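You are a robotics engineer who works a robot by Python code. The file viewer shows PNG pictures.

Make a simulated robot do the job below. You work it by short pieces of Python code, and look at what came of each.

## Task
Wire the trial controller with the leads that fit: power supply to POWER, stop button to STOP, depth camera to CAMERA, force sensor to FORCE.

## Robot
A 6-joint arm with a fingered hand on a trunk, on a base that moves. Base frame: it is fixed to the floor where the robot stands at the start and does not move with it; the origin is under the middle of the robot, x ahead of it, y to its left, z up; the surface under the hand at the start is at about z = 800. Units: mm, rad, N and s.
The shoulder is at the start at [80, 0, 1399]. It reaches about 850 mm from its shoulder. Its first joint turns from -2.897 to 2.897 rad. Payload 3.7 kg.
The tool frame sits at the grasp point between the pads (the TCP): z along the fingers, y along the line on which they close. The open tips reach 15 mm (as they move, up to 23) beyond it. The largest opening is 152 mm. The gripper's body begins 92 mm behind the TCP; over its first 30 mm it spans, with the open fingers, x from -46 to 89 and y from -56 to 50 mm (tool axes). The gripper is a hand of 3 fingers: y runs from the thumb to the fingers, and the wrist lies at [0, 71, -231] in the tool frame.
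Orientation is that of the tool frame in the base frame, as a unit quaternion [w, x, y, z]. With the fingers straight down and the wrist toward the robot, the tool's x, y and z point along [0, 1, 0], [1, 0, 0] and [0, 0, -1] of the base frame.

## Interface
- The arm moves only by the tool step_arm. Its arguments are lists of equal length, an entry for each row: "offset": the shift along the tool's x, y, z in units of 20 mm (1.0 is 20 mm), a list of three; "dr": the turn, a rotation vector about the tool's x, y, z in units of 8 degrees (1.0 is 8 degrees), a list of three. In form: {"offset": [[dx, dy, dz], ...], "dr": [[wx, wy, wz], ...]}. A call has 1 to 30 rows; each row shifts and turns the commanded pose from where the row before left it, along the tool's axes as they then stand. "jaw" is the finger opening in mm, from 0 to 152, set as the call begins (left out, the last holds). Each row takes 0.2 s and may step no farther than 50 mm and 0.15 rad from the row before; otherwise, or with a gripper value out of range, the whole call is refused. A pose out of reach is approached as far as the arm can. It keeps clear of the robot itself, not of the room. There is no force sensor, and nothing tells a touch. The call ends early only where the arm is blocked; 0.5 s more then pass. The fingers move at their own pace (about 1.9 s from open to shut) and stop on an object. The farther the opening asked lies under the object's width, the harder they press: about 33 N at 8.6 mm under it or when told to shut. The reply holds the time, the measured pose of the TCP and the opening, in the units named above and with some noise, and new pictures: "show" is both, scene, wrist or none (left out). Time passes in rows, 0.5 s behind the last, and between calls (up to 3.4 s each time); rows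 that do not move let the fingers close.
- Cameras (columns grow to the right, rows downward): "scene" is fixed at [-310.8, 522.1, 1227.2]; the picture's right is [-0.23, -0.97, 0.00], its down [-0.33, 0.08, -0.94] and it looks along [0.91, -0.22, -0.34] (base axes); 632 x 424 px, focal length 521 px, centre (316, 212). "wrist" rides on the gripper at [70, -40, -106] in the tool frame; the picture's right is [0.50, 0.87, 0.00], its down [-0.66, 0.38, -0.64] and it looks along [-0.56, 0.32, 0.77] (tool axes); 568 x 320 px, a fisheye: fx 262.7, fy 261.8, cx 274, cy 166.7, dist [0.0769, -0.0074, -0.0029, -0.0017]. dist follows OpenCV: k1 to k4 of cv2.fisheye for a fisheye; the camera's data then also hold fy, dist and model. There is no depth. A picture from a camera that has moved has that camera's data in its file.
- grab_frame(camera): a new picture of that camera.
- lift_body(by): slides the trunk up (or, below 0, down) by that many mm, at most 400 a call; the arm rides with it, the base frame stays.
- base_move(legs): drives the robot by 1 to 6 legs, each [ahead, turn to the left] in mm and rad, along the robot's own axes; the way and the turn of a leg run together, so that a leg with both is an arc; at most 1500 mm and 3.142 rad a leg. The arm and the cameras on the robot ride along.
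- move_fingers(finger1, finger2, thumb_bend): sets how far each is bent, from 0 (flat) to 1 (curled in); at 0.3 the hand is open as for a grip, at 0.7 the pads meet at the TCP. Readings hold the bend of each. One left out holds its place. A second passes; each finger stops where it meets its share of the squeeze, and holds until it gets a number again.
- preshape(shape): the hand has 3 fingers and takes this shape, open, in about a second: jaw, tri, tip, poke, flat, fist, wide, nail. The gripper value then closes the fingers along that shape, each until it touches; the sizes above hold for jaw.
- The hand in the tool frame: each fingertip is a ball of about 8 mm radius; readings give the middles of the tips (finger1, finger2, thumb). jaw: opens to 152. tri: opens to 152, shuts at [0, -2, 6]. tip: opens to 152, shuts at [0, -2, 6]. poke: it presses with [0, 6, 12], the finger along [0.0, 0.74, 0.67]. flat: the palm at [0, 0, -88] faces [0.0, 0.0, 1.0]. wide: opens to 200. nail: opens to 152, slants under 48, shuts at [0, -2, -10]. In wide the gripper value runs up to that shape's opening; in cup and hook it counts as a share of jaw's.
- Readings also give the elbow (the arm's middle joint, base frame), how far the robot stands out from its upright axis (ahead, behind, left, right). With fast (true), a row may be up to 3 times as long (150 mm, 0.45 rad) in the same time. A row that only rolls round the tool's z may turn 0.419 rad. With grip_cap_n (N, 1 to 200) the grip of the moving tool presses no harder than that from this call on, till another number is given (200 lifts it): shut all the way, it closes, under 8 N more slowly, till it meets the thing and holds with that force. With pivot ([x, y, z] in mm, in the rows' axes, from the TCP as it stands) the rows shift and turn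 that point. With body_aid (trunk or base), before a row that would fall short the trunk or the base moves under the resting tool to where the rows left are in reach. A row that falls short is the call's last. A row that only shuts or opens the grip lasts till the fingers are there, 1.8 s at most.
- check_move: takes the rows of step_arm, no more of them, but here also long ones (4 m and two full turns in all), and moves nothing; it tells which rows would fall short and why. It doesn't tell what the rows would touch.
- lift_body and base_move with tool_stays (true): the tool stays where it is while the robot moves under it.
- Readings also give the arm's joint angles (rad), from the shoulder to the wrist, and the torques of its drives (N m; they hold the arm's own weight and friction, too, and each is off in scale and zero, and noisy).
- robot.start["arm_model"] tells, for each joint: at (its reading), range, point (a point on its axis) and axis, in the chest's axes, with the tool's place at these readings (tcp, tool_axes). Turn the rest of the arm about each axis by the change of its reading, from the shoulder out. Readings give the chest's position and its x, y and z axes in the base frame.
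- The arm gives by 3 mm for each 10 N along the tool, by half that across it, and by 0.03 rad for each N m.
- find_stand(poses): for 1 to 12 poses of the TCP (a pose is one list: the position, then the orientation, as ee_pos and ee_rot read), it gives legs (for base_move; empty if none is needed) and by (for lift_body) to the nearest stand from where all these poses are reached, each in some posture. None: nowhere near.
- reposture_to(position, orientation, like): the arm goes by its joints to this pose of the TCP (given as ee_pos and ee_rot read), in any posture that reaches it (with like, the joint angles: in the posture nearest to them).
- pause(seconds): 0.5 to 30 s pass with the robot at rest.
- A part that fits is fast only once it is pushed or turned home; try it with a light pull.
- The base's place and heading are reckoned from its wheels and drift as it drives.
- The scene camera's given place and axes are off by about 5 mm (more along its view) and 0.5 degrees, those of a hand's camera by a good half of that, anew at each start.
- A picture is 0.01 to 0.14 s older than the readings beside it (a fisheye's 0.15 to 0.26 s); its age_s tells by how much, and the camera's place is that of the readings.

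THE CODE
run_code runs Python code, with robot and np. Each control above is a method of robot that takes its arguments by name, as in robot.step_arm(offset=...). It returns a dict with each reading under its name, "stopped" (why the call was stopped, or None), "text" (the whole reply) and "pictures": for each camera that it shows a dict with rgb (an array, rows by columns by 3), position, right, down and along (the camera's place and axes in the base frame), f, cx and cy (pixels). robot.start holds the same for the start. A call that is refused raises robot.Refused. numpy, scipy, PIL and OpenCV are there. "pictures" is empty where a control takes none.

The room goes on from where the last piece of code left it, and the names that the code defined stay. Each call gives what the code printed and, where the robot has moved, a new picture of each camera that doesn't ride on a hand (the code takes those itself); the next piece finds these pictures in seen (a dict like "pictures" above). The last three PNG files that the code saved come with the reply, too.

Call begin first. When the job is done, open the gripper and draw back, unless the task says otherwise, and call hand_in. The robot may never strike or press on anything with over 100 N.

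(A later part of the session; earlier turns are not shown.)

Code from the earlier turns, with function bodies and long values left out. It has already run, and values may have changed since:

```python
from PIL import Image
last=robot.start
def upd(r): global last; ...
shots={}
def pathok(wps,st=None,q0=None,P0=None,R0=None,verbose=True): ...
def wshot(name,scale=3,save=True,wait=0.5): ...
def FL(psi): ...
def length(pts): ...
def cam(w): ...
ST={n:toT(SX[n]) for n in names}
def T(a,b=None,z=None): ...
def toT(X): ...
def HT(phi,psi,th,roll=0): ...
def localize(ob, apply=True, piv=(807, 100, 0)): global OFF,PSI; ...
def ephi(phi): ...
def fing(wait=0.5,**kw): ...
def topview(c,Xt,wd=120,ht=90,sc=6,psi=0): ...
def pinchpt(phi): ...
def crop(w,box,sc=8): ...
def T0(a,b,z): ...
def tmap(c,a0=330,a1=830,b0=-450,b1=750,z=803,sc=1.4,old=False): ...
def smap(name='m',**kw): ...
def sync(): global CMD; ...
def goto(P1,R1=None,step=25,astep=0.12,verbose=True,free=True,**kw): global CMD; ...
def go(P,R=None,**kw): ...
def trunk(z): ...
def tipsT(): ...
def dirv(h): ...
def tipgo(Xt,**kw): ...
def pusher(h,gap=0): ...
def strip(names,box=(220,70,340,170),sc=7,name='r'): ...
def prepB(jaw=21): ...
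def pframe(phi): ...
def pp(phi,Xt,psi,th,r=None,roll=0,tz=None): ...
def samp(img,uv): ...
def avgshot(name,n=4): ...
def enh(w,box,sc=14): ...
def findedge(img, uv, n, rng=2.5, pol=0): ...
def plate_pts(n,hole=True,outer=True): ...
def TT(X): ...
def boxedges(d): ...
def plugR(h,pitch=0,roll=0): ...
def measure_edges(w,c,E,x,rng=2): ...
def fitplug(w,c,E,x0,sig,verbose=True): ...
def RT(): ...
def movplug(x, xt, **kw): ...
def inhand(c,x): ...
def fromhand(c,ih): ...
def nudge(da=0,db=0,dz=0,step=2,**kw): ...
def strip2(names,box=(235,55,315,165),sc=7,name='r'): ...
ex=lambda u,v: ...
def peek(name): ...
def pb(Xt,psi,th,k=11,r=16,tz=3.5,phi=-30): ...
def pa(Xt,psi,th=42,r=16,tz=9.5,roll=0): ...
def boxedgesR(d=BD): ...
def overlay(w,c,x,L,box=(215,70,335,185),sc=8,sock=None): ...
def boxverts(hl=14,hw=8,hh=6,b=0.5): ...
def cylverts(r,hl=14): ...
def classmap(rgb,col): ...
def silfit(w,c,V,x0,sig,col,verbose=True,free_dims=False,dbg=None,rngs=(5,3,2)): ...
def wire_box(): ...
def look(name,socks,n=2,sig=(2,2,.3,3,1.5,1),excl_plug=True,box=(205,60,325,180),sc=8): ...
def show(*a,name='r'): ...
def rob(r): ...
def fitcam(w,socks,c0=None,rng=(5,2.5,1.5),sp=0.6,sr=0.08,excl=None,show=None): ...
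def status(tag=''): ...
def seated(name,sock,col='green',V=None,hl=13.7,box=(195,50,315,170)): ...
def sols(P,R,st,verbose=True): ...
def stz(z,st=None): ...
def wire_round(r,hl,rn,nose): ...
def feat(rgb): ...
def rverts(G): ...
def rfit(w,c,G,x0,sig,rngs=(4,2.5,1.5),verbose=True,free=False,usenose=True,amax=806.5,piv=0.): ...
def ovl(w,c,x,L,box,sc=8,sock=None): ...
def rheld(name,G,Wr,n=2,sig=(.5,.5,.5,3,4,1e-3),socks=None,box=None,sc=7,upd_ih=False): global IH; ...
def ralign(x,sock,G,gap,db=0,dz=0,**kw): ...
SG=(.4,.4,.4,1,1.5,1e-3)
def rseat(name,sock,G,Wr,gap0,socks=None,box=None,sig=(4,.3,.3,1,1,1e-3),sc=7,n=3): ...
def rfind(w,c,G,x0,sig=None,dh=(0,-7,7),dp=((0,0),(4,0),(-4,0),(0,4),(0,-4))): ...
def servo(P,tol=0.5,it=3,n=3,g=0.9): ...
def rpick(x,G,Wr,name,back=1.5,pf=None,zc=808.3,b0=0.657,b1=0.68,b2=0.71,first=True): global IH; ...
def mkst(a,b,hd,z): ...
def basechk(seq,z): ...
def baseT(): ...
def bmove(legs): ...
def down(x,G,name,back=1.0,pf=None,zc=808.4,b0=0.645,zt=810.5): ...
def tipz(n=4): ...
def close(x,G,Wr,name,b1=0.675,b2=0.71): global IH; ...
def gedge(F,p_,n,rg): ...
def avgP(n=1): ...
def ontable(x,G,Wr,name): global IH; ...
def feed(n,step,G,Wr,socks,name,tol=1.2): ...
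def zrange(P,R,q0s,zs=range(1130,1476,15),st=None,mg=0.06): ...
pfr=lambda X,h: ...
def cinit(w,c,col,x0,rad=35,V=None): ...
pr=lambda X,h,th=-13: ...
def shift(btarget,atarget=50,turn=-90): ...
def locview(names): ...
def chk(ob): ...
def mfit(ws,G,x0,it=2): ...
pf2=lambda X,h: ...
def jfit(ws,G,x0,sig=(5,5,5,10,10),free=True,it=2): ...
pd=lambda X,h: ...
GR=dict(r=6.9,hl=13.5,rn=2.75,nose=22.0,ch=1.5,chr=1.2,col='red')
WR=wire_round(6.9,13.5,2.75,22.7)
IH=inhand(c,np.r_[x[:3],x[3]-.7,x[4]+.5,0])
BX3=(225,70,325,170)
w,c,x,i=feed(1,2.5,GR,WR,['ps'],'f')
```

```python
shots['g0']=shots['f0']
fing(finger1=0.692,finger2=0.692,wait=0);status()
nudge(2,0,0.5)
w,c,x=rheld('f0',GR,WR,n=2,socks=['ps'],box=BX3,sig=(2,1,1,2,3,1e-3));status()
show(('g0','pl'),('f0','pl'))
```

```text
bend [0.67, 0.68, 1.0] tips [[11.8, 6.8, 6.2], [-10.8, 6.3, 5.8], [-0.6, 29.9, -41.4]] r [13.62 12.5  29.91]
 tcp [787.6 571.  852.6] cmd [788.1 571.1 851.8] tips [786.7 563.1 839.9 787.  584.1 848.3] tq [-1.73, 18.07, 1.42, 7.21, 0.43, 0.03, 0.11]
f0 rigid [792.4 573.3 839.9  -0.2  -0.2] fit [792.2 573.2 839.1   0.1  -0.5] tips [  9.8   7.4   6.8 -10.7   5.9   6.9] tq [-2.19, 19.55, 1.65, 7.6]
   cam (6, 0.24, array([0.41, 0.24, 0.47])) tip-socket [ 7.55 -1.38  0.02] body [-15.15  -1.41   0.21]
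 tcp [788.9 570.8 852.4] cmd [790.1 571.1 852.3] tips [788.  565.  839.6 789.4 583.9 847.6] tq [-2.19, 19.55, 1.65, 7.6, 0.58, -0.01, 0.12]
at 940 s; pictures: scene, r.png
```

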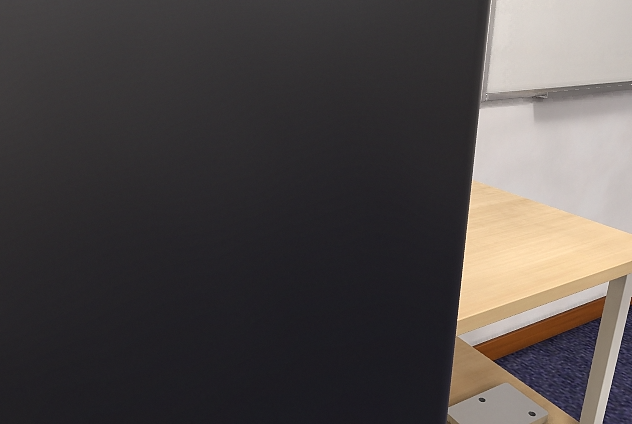

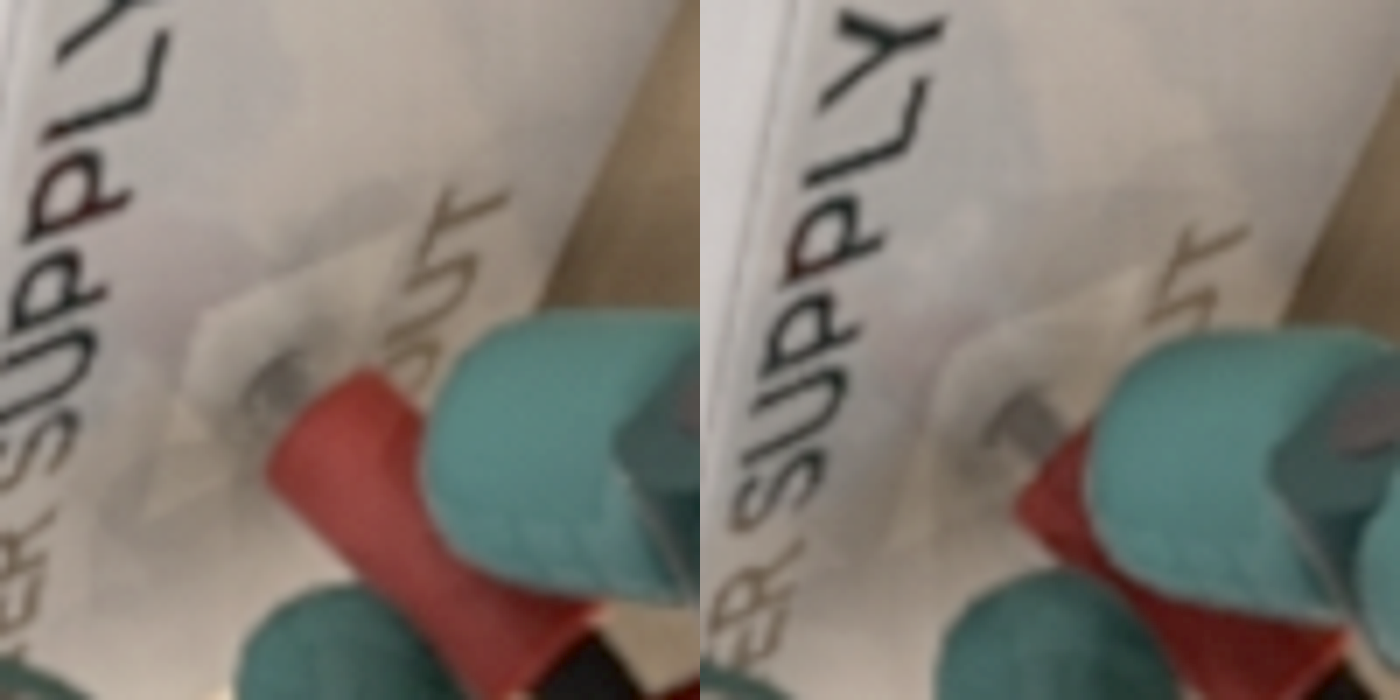

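```python
fing(finger1=0.61,finger2=0.61)
w=avgshot('s6',2);w['pl']=enh(w,BX3,8)
go(*pa((765,574.6,843),0,roll=20),step=5,free=False)
w=avgshot('s7',2);w['pl']=enh(w,(205,50,305,150),8);show(('s6','pl'),('s7','pl'))
```

```text
bend [0.61, 0.61, 0.99] tips [[21.9, 13.6, 5.6], [-22.5, 12.9, 7.4], [0.3, 28.6, -40.0]] r [25.78 25.94 28.6 ]
at [764.7 571.  855.8] err [0.1 0.6 1.1] aerr [-0.1 -0.1  0.2] q [ 0.23  0.44  0.    1.18  0.98 -0.33  2.5 ]
at 944 s; pictures: scene, r.png
```

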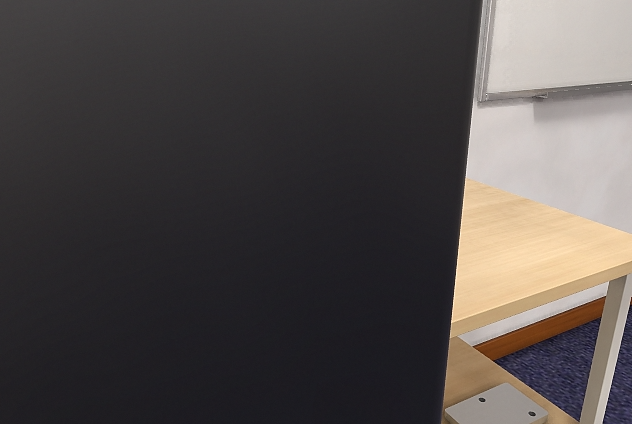

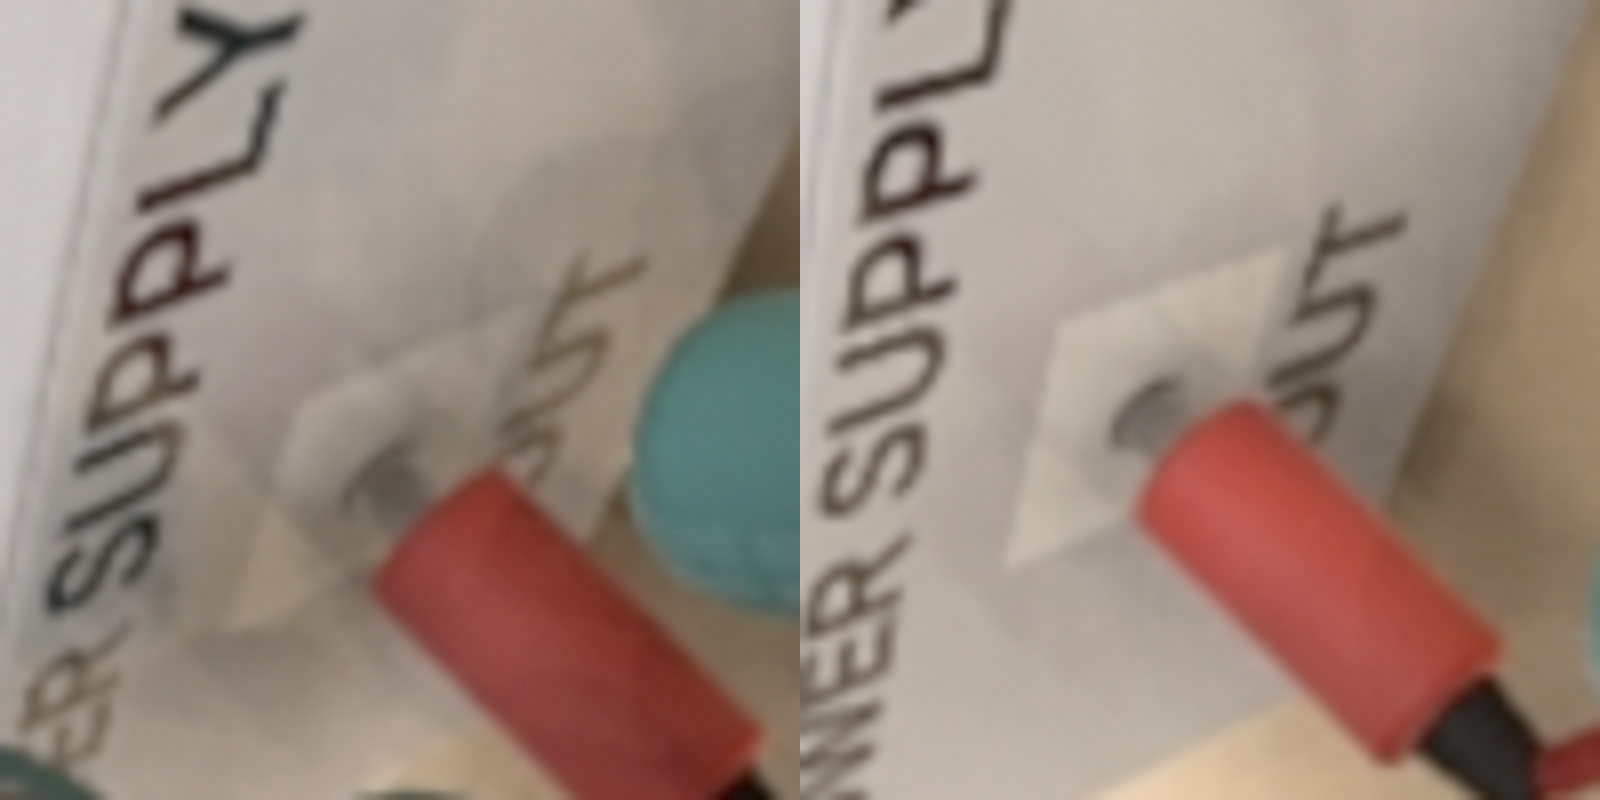

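```python
w,c,x=rseat('s8','ps',GR,WR,7,box=(205,50,345,190),sc=6);show(('s8','ov'))
Image.fromarray(w['rgb']).resize((1704,960),Image.BICUBIC).save('a.png')
```

```text
s8 (12, 0.11, array([-0.6 ,  0.24,  0.03])) gap 7.32 [-20.8   0.2  -0.6] [0.6 0.6]
at 945 s; pictures: scene, r.png, a.png
```

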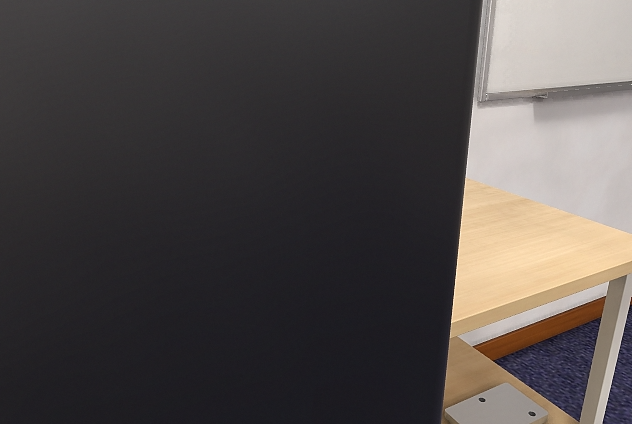

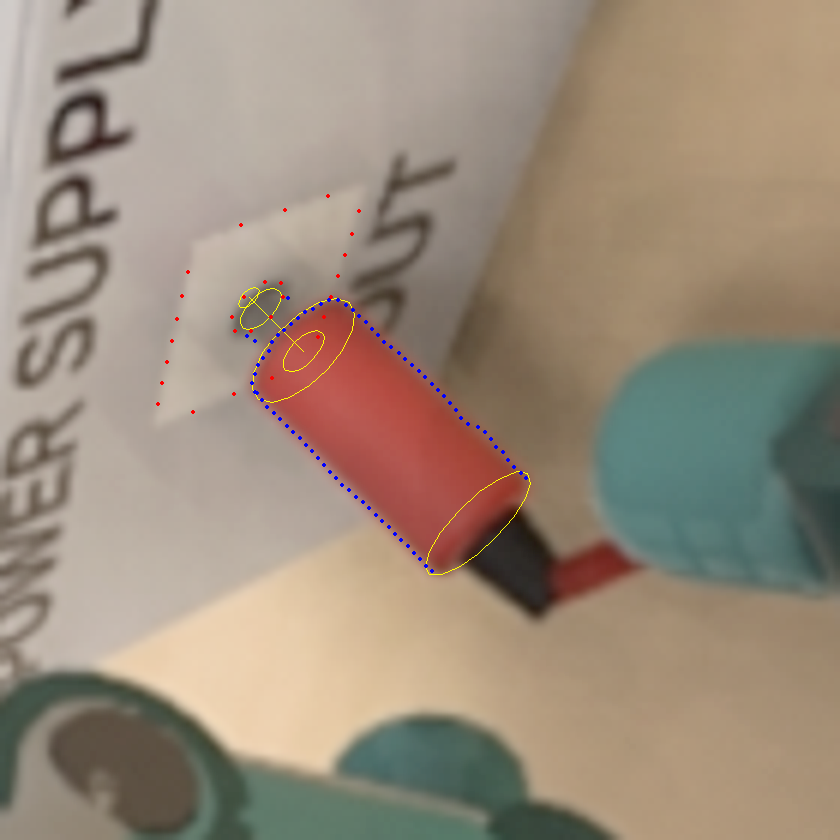

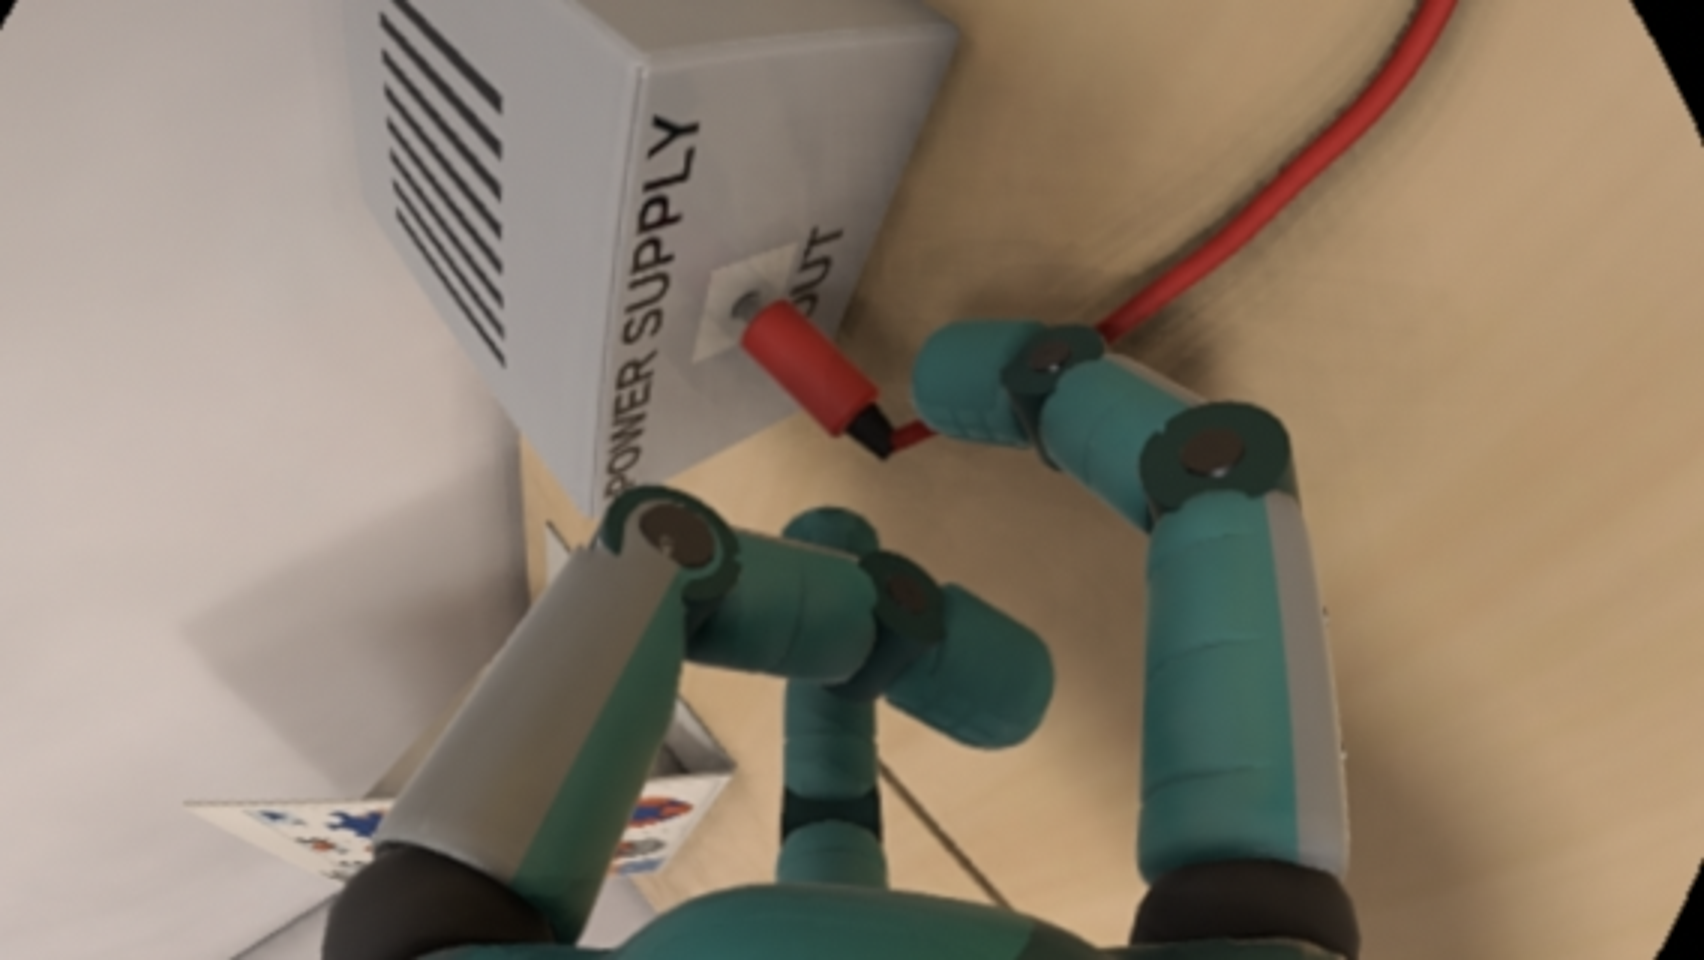

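```python
def pushpos(sock,gap,hl,roll,behind=9.5,b=0.686,dz=0.4):
    P,R=pa((ST[sock][0]-gap-2*hl-behind,ST[sock][1],ST[sock][2]+dz),0,r=11,tz=6,roll=roll)
    go(P+[0,0,4],R,step=4,verbose=False);go(P,R,step=3,verbose=False);print('servo',servo(P,it=2,tol=.7).round(1))
    fing(finger1=b,finger2=b);status()
def push(n,name,step=2.5,lim=9,t0=None,box=None):
    t0=t0 or last['joint torques'][1]
    for i in range(n):
        nudge(step);upd(robot.pause(seconds=0.5));status();print('   ',np.array(last['fingertips'])[:2].ravel(),'dT',round(last['joint torques'][1]-t0,1))
        if last['joint torques'][1]-t0>lim: break
    w=avgshot(name,2);w['pl']=enh(w,box or BX3,8)
pushpos('ps',7.3,13.5,20);T0_=17.3
w=avgshot('p0',2);w['pl']=enh(w,BX3,8)
push(3,'p1',t0=T0_);show(('p0','pl'),('p1','pl'))
```

```text
servo [-0.6 -0.3 -1.4]
bend [0.68, 0.65, 1.0] tips [[10.9, 5.8, 7.2], [-12.7, 8.3, 8.1], [-0.3, 28.8, -40.0]] r [12.35 15.17 28.8 ]
 tcp [763.1 570.2 846.3] cmd [763.1 570.1 846. ] tips [763.6 563.1 833.9 762.4 586.  839.7] tq [-0.81, 17.15, 1.44, 7.97, 0.39, 0.2, 0.06]
 tcp [766.4 571.5 846. ] cmd [765.6 570.1 846. ] tips [766.8 564.4 833.6 766.7 581.3 842.7] tq [-0.25, 17.28, 1.47, 8.46, 0.22, 0.35, -0.01]
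    [10.9  5.8  7.2 -8.1  4.1  5. ] dT -0.0
 tcp [767.7 572.2 845.3] cmd [768.1 570.1 846. ] tips [768.2 565.1 832.9 767.6 584.2 840.7] tq [-0.51, 17.04, 1.6, 8.07, 0.36, 0.33, -0.02]
    [10.9  5.8  7.2 -9.7  5.7  6.2] dT -0.3
 tcp [770.7 571.7 845.8] cmd [770.6 570.1 846. ] tips [771.2 564.6 833.4 771.  585.3 840.3] tq [-0.61, 16.82, 1.72, 8.07, 0.35, 0.3, 0.02]
    [ 10.9   5.8   7.2 -10.9   6.3   7.5] dT -0.5
at 956 s; pictures: scene, r.png
```

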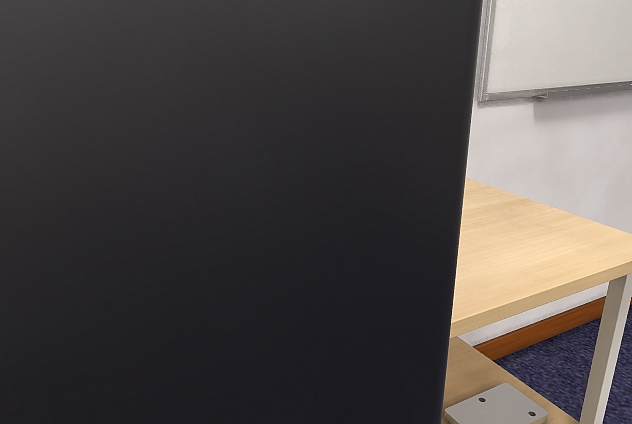

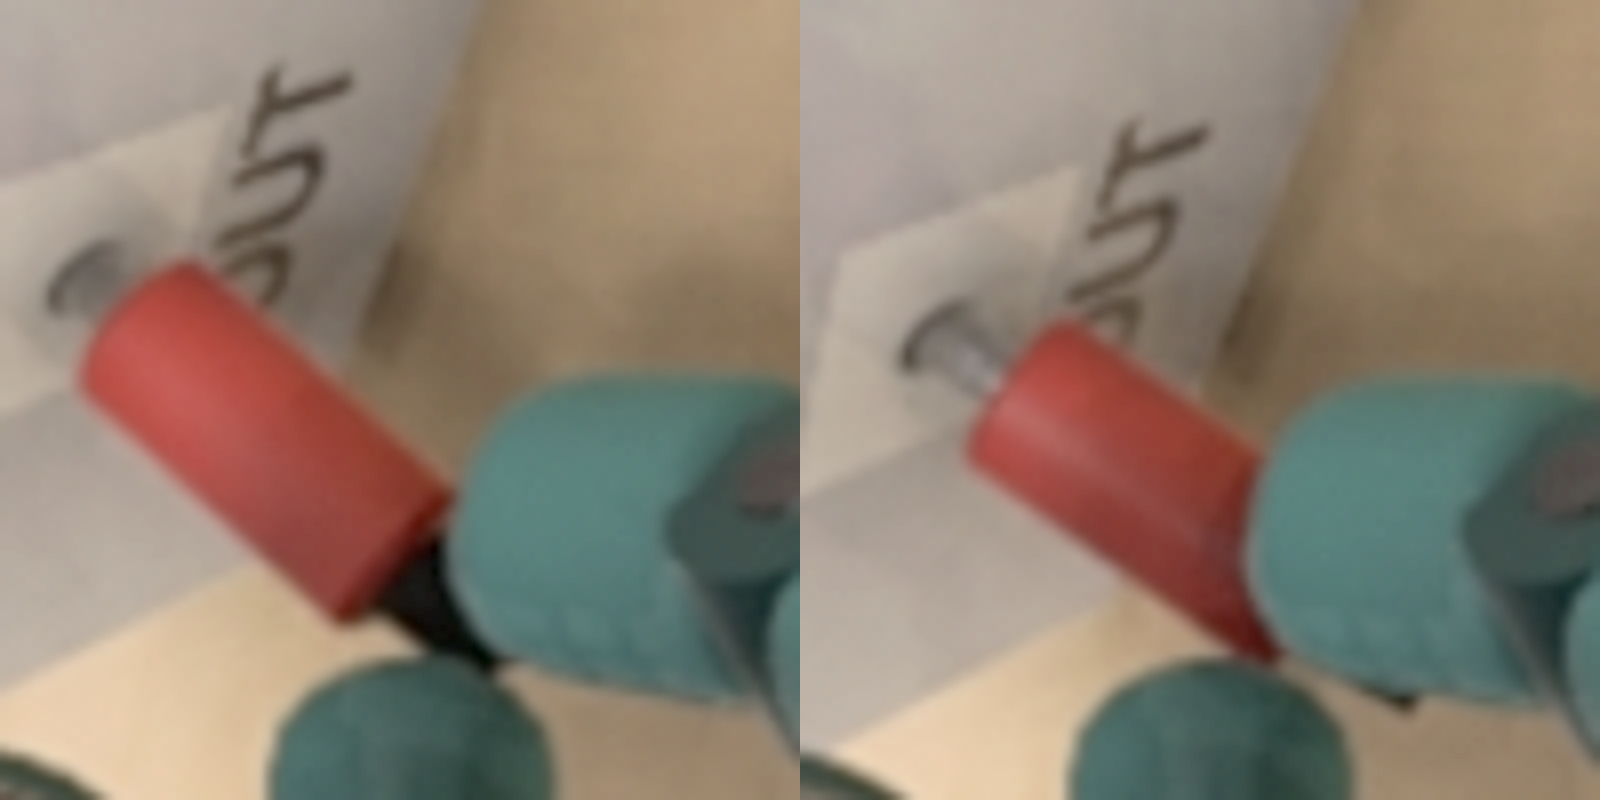

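```python
fing(finger1=0.60,finger2=0.60)
w=avgshot('s6',2);w['pl']=enh(w,(225,70,345,190),7)
nudge(-3,0,10,step=4)
w=avgshot('s7',2);w['pl']=enh(w,(225,70,345,190),7);show(('s6','pl'),('s7','pl'))
```

```text
bend [0.6, 0.6, 1.0] tips [[23.4, 13.9, 5.6], [-22.4, 14.5, 7.0], [0.1, 29.8, -39.8]] r [27.22 26.68 29.8 ]
at 960 s; pictures: scene, r.png
```

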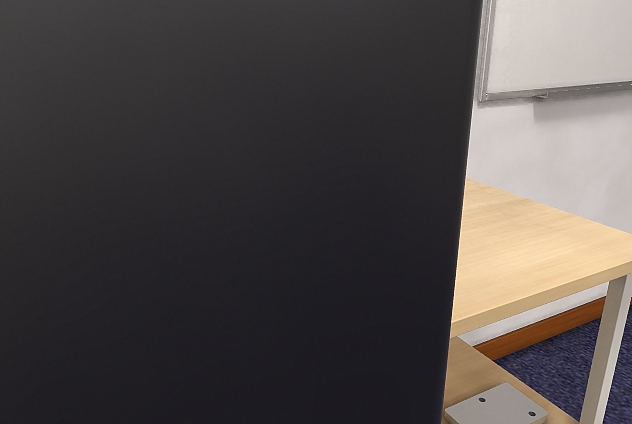

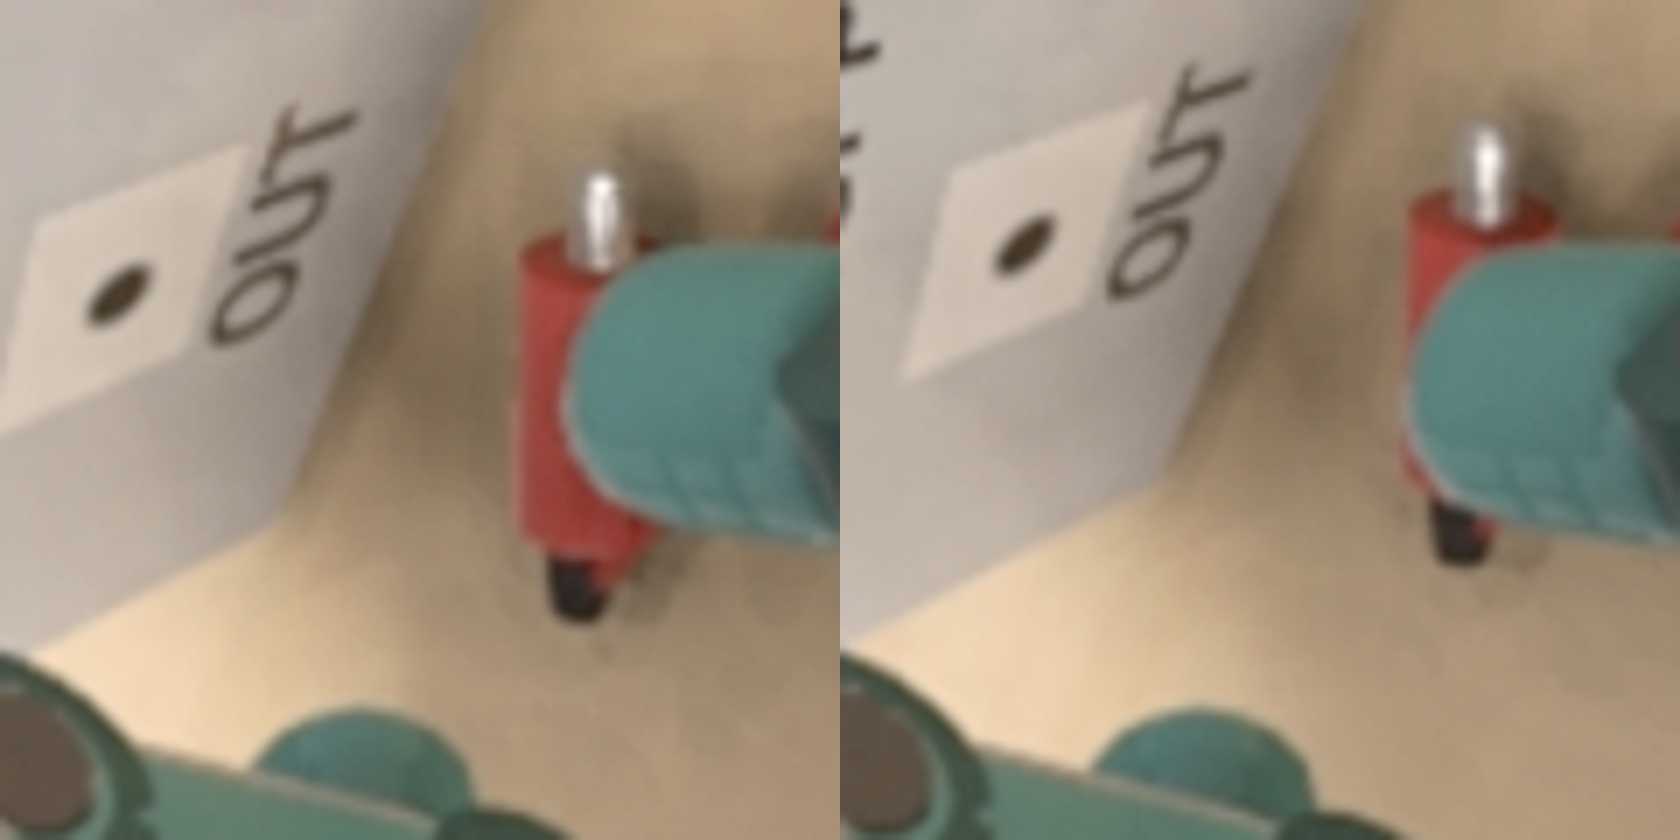

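```python
go(*pa((735,560,900),8,roll=15))
go(*pa((680,540,960),15,th=30,roll=10))
fing(finger1=0.4,finger2=0.4,wait=0)
trunk(1350)
go(T(660,480,1010),HT(-30,0,35))
w=wshot('a1');tmap(cam(w),420,830,150,760,806,2.2).save('t.png')
```

```text
at [734.4 555.1 911.5] err [-0.7 -1.6 -0.5] aerr [-0.1 -0.1  0.1] q [ 0.32  0.4   0.    1.47  0.88 -0.65  2.57]
at [683.1 539.3 972.4] err [0.5 0.8 0.4] aerr [ 0.2 -0.1 -0.3] q [ 0.4   0.49  0.    1.73  0.72 -1.2   2.74]
bend [0.4, 0.4, 1.0] tips [[56.2, 33.0, 6.0], [-56.9, 33.3, 5.8], [0.1, 29.8, -39.8]] r [65.17 65.93 29.8 ]
trunk 1344.7 None elbow [ 288.  562. 1048.]
at [ 659.3  478.8 1009.7] err [-0.7 -1.2 -0.3] aerr [-0.2  0.2 -0. ] q [ 0.52  0.48  0.    1.69  0.98 -1.55  1.69]
at 968 s; pictures: scene, a1.png, t.png
```

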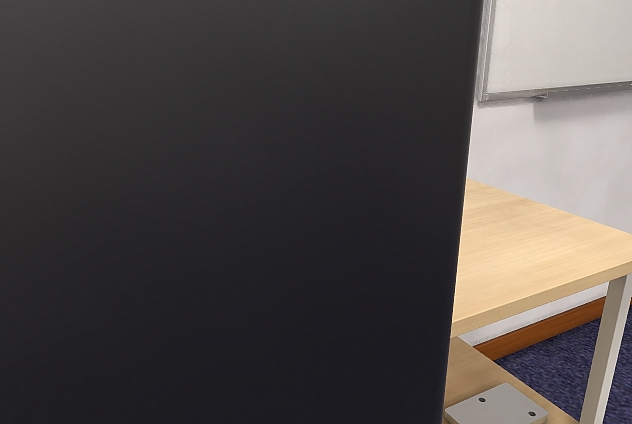

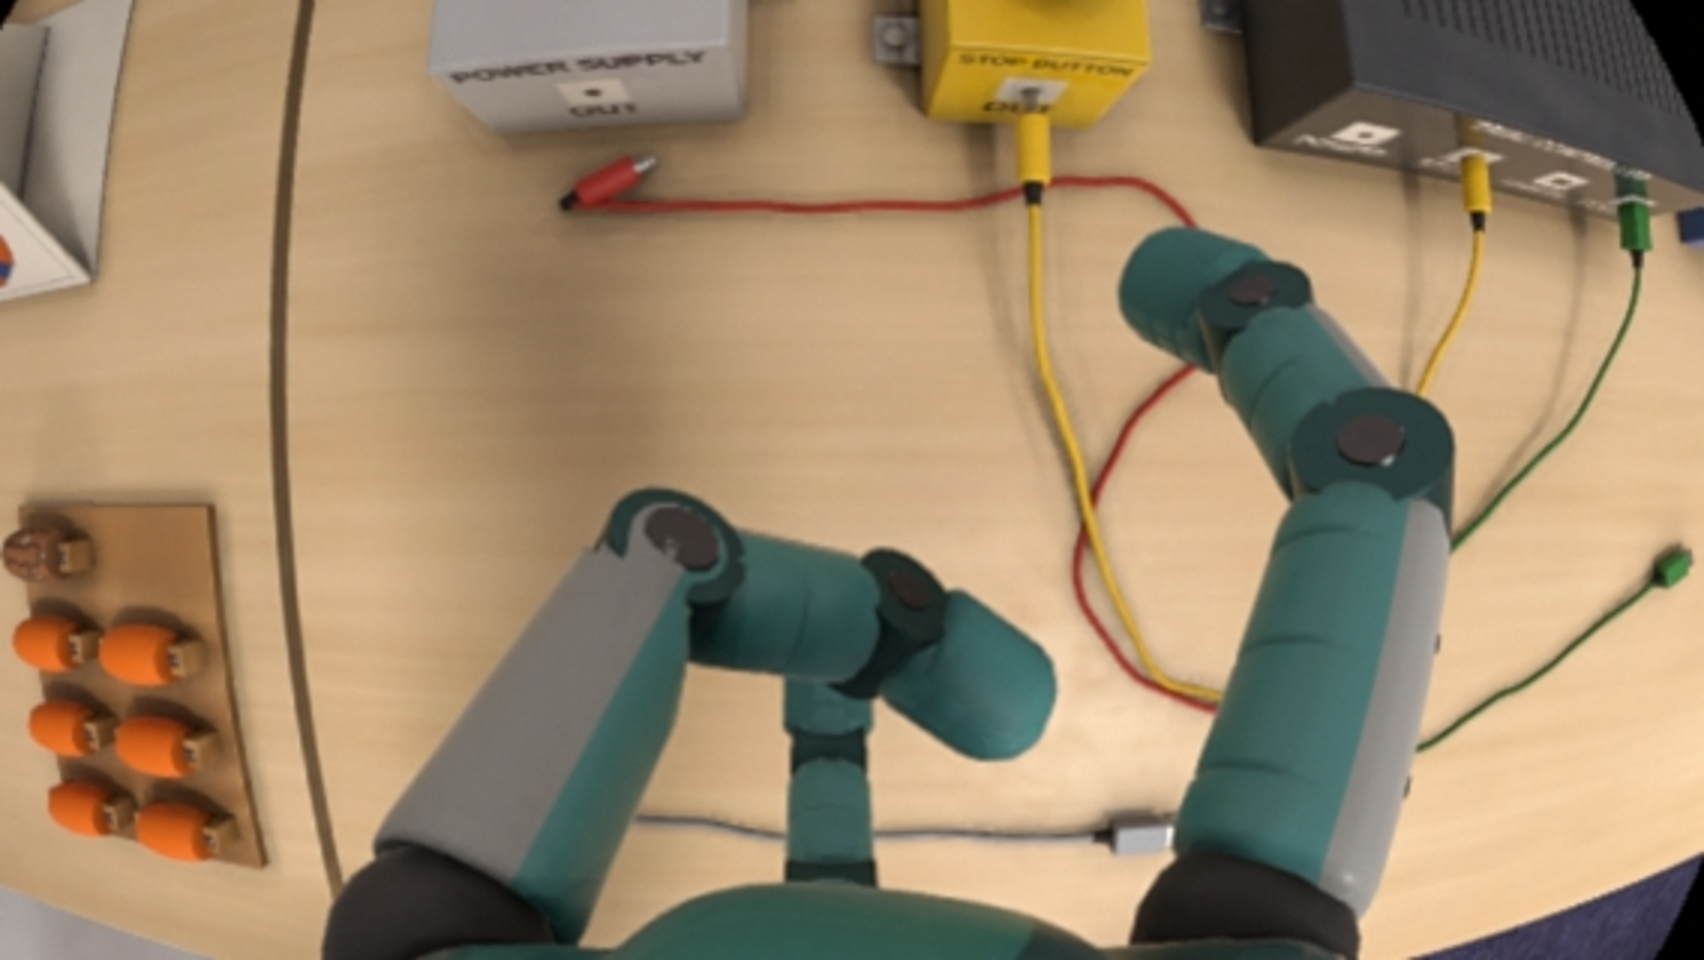

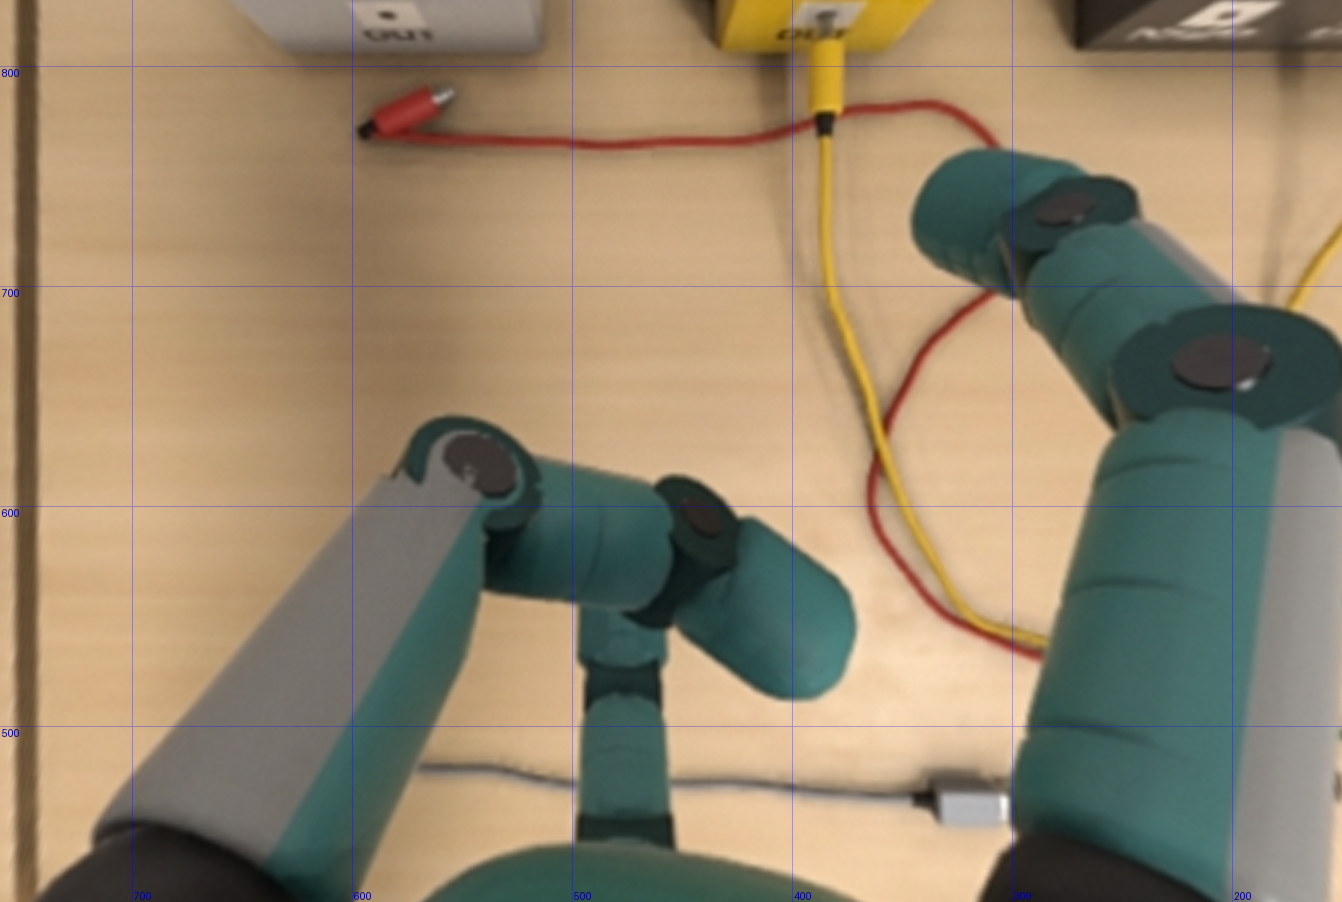

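```python
fing(finger1=0.695,finger2=0.695,wait=0)
go(*pa((720,520,930),15,th=35,roll=5));trunk(1290)
ph=lambda X,h:pa(X,h,th=38,r=9,tz=6)
wps=[ph((770,500,860),5),ph((783,500,825),5),ph((783,500,810.6),5),ph((700,535,810.6),12),ph((620,575,810.6),20),ph((540,605,810.6),25)]
pathok(wps)
```

```text
bend [0.67, 0.68, 1.0] tips [[12.6, 6.3, 6.9], [-11.0, 6.1, 6.4], [-0.7, 30.5, -38.9]] r [14.09 12.58 30.51]
at [721.1 519.8 942.6] err [-0.2  0.6  0.3] aerr [-0.2  0.4  0.3] q [ 0.4   0.47  0.    1.38  0.92 -0.86  2.31]
trunk 1296.9 None elbow [ 309.  555. 1012.]
  q [ 0.32  0.53  0.    1.12  0.94 -0.49  2.17] worst 0.1 margin 0.57 jump 0.08 elbow [ 322.  564. 1021.] min 1013
  q [ 0.31  0.61  0.    0.84  1.31 -0.4   1.76] worst 0.1 margin 0.57 jump 0.24 elbow [ 342.  560. 1037.] min 1013
  q [ 0.31  0.63  0.    0.74  1.5  -0.38  1.56] worst 0.1 margin 0.57 jump 0.24 elbow [ 348.  558. 1042.] min 1013
  q [ 0.35  0.31  0.    1.29  1.14 -0.6   1.95] worst 0.1 margin 0.57 jump 0.24 elbow [259. 581. 983.] min 983
  q [ 0.38  0.08  0.    1.61  1.14 -0.79  1.96] worst 0.1 margin 0.57 jump 0.24 elbow [188. 604. 960.] min 960
  q [ 0.43 -0.13  0.    1.84  1.19 -0.93  1.92] worst 0.1 margin 0.57 jump 0.24 elbow [120. 631. 954.] min 954
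at 973 s; pictures: scene
```

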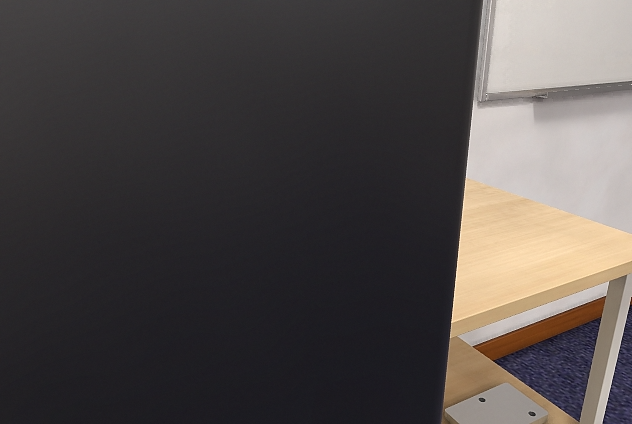

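```python
import inspect
w=wshot('now');c=cam(w)
tmap(c,450,830,250,720,803,2).save('map.png')
status()
```

```text
 tcp [720.9 519.7 942.6] cmd [721.  519.7 943. ] tips [722.4 511.6 934.  717.6 528.6 936.1] tq [-0.49, 17.27, 1.54, 7.59, 0.53, 0.45, 0.0]
at 973 s; pictures: scene, now.png, map.png
```

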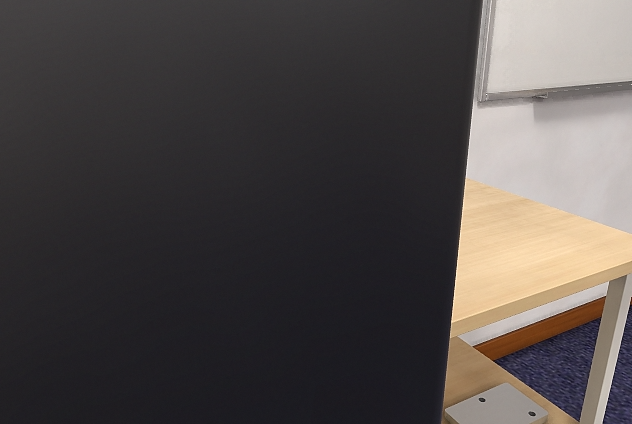

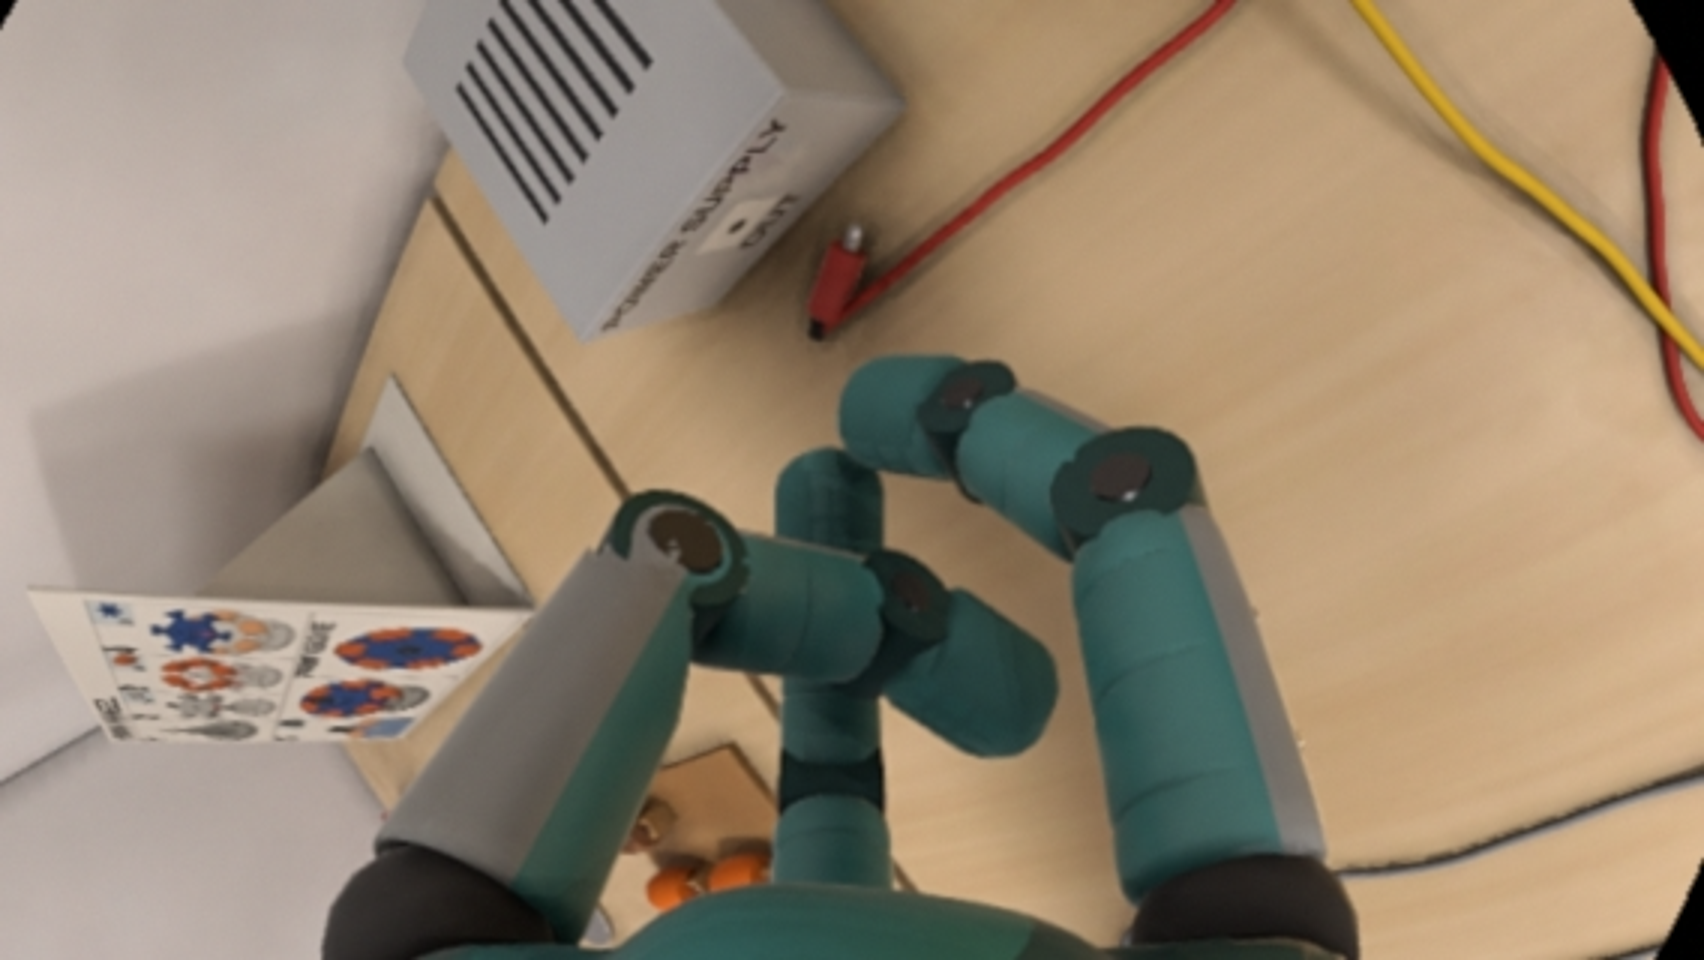

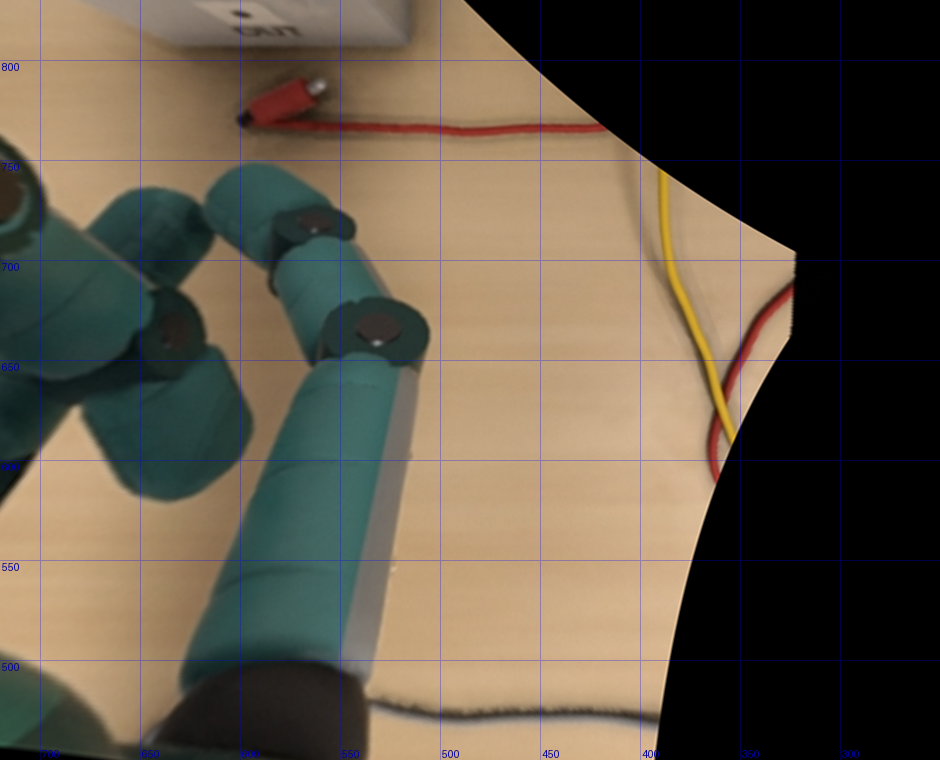

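```python
ph=lambda X,h:pa(X,h,th=38,r=9,tz=6)
go(*ph((770,500,860),5),step=12)
go(*ph((783,500,825),5),step=8)
w=wshot('h0');status()
print(tipsT())
```

```text
at [770.4 499.5 867.5] err [ 0.5 -0.5  0. ] aerr [ 0.4  0.1 -0.1] q [ 0.32  0.53  0.    1.12  0.94 -0.5   2.18]
at [782.5 500.8 833.1] err [-0.3  0.8  0.6] aerr [ 0.4  0.1 -0.1] q [ 0.31  0.61  0.    0.85  1.31 -0.4   1.78]
 tcp [782.7 500.7 833.3] cmd [782.8 500.2 832.6] tips [783.3 491.8 825.4 781.5 509.5 826.1] tq [-0.84, 19.63, 1.78, 7.97, 0.37, 0.04, 0.02]
[[783.3 491.8 825.4]
 [781.5 509.5 826.1]
 [734.6 496.6 845.8]]
at 977 s; pictures: scene, h0.png
```

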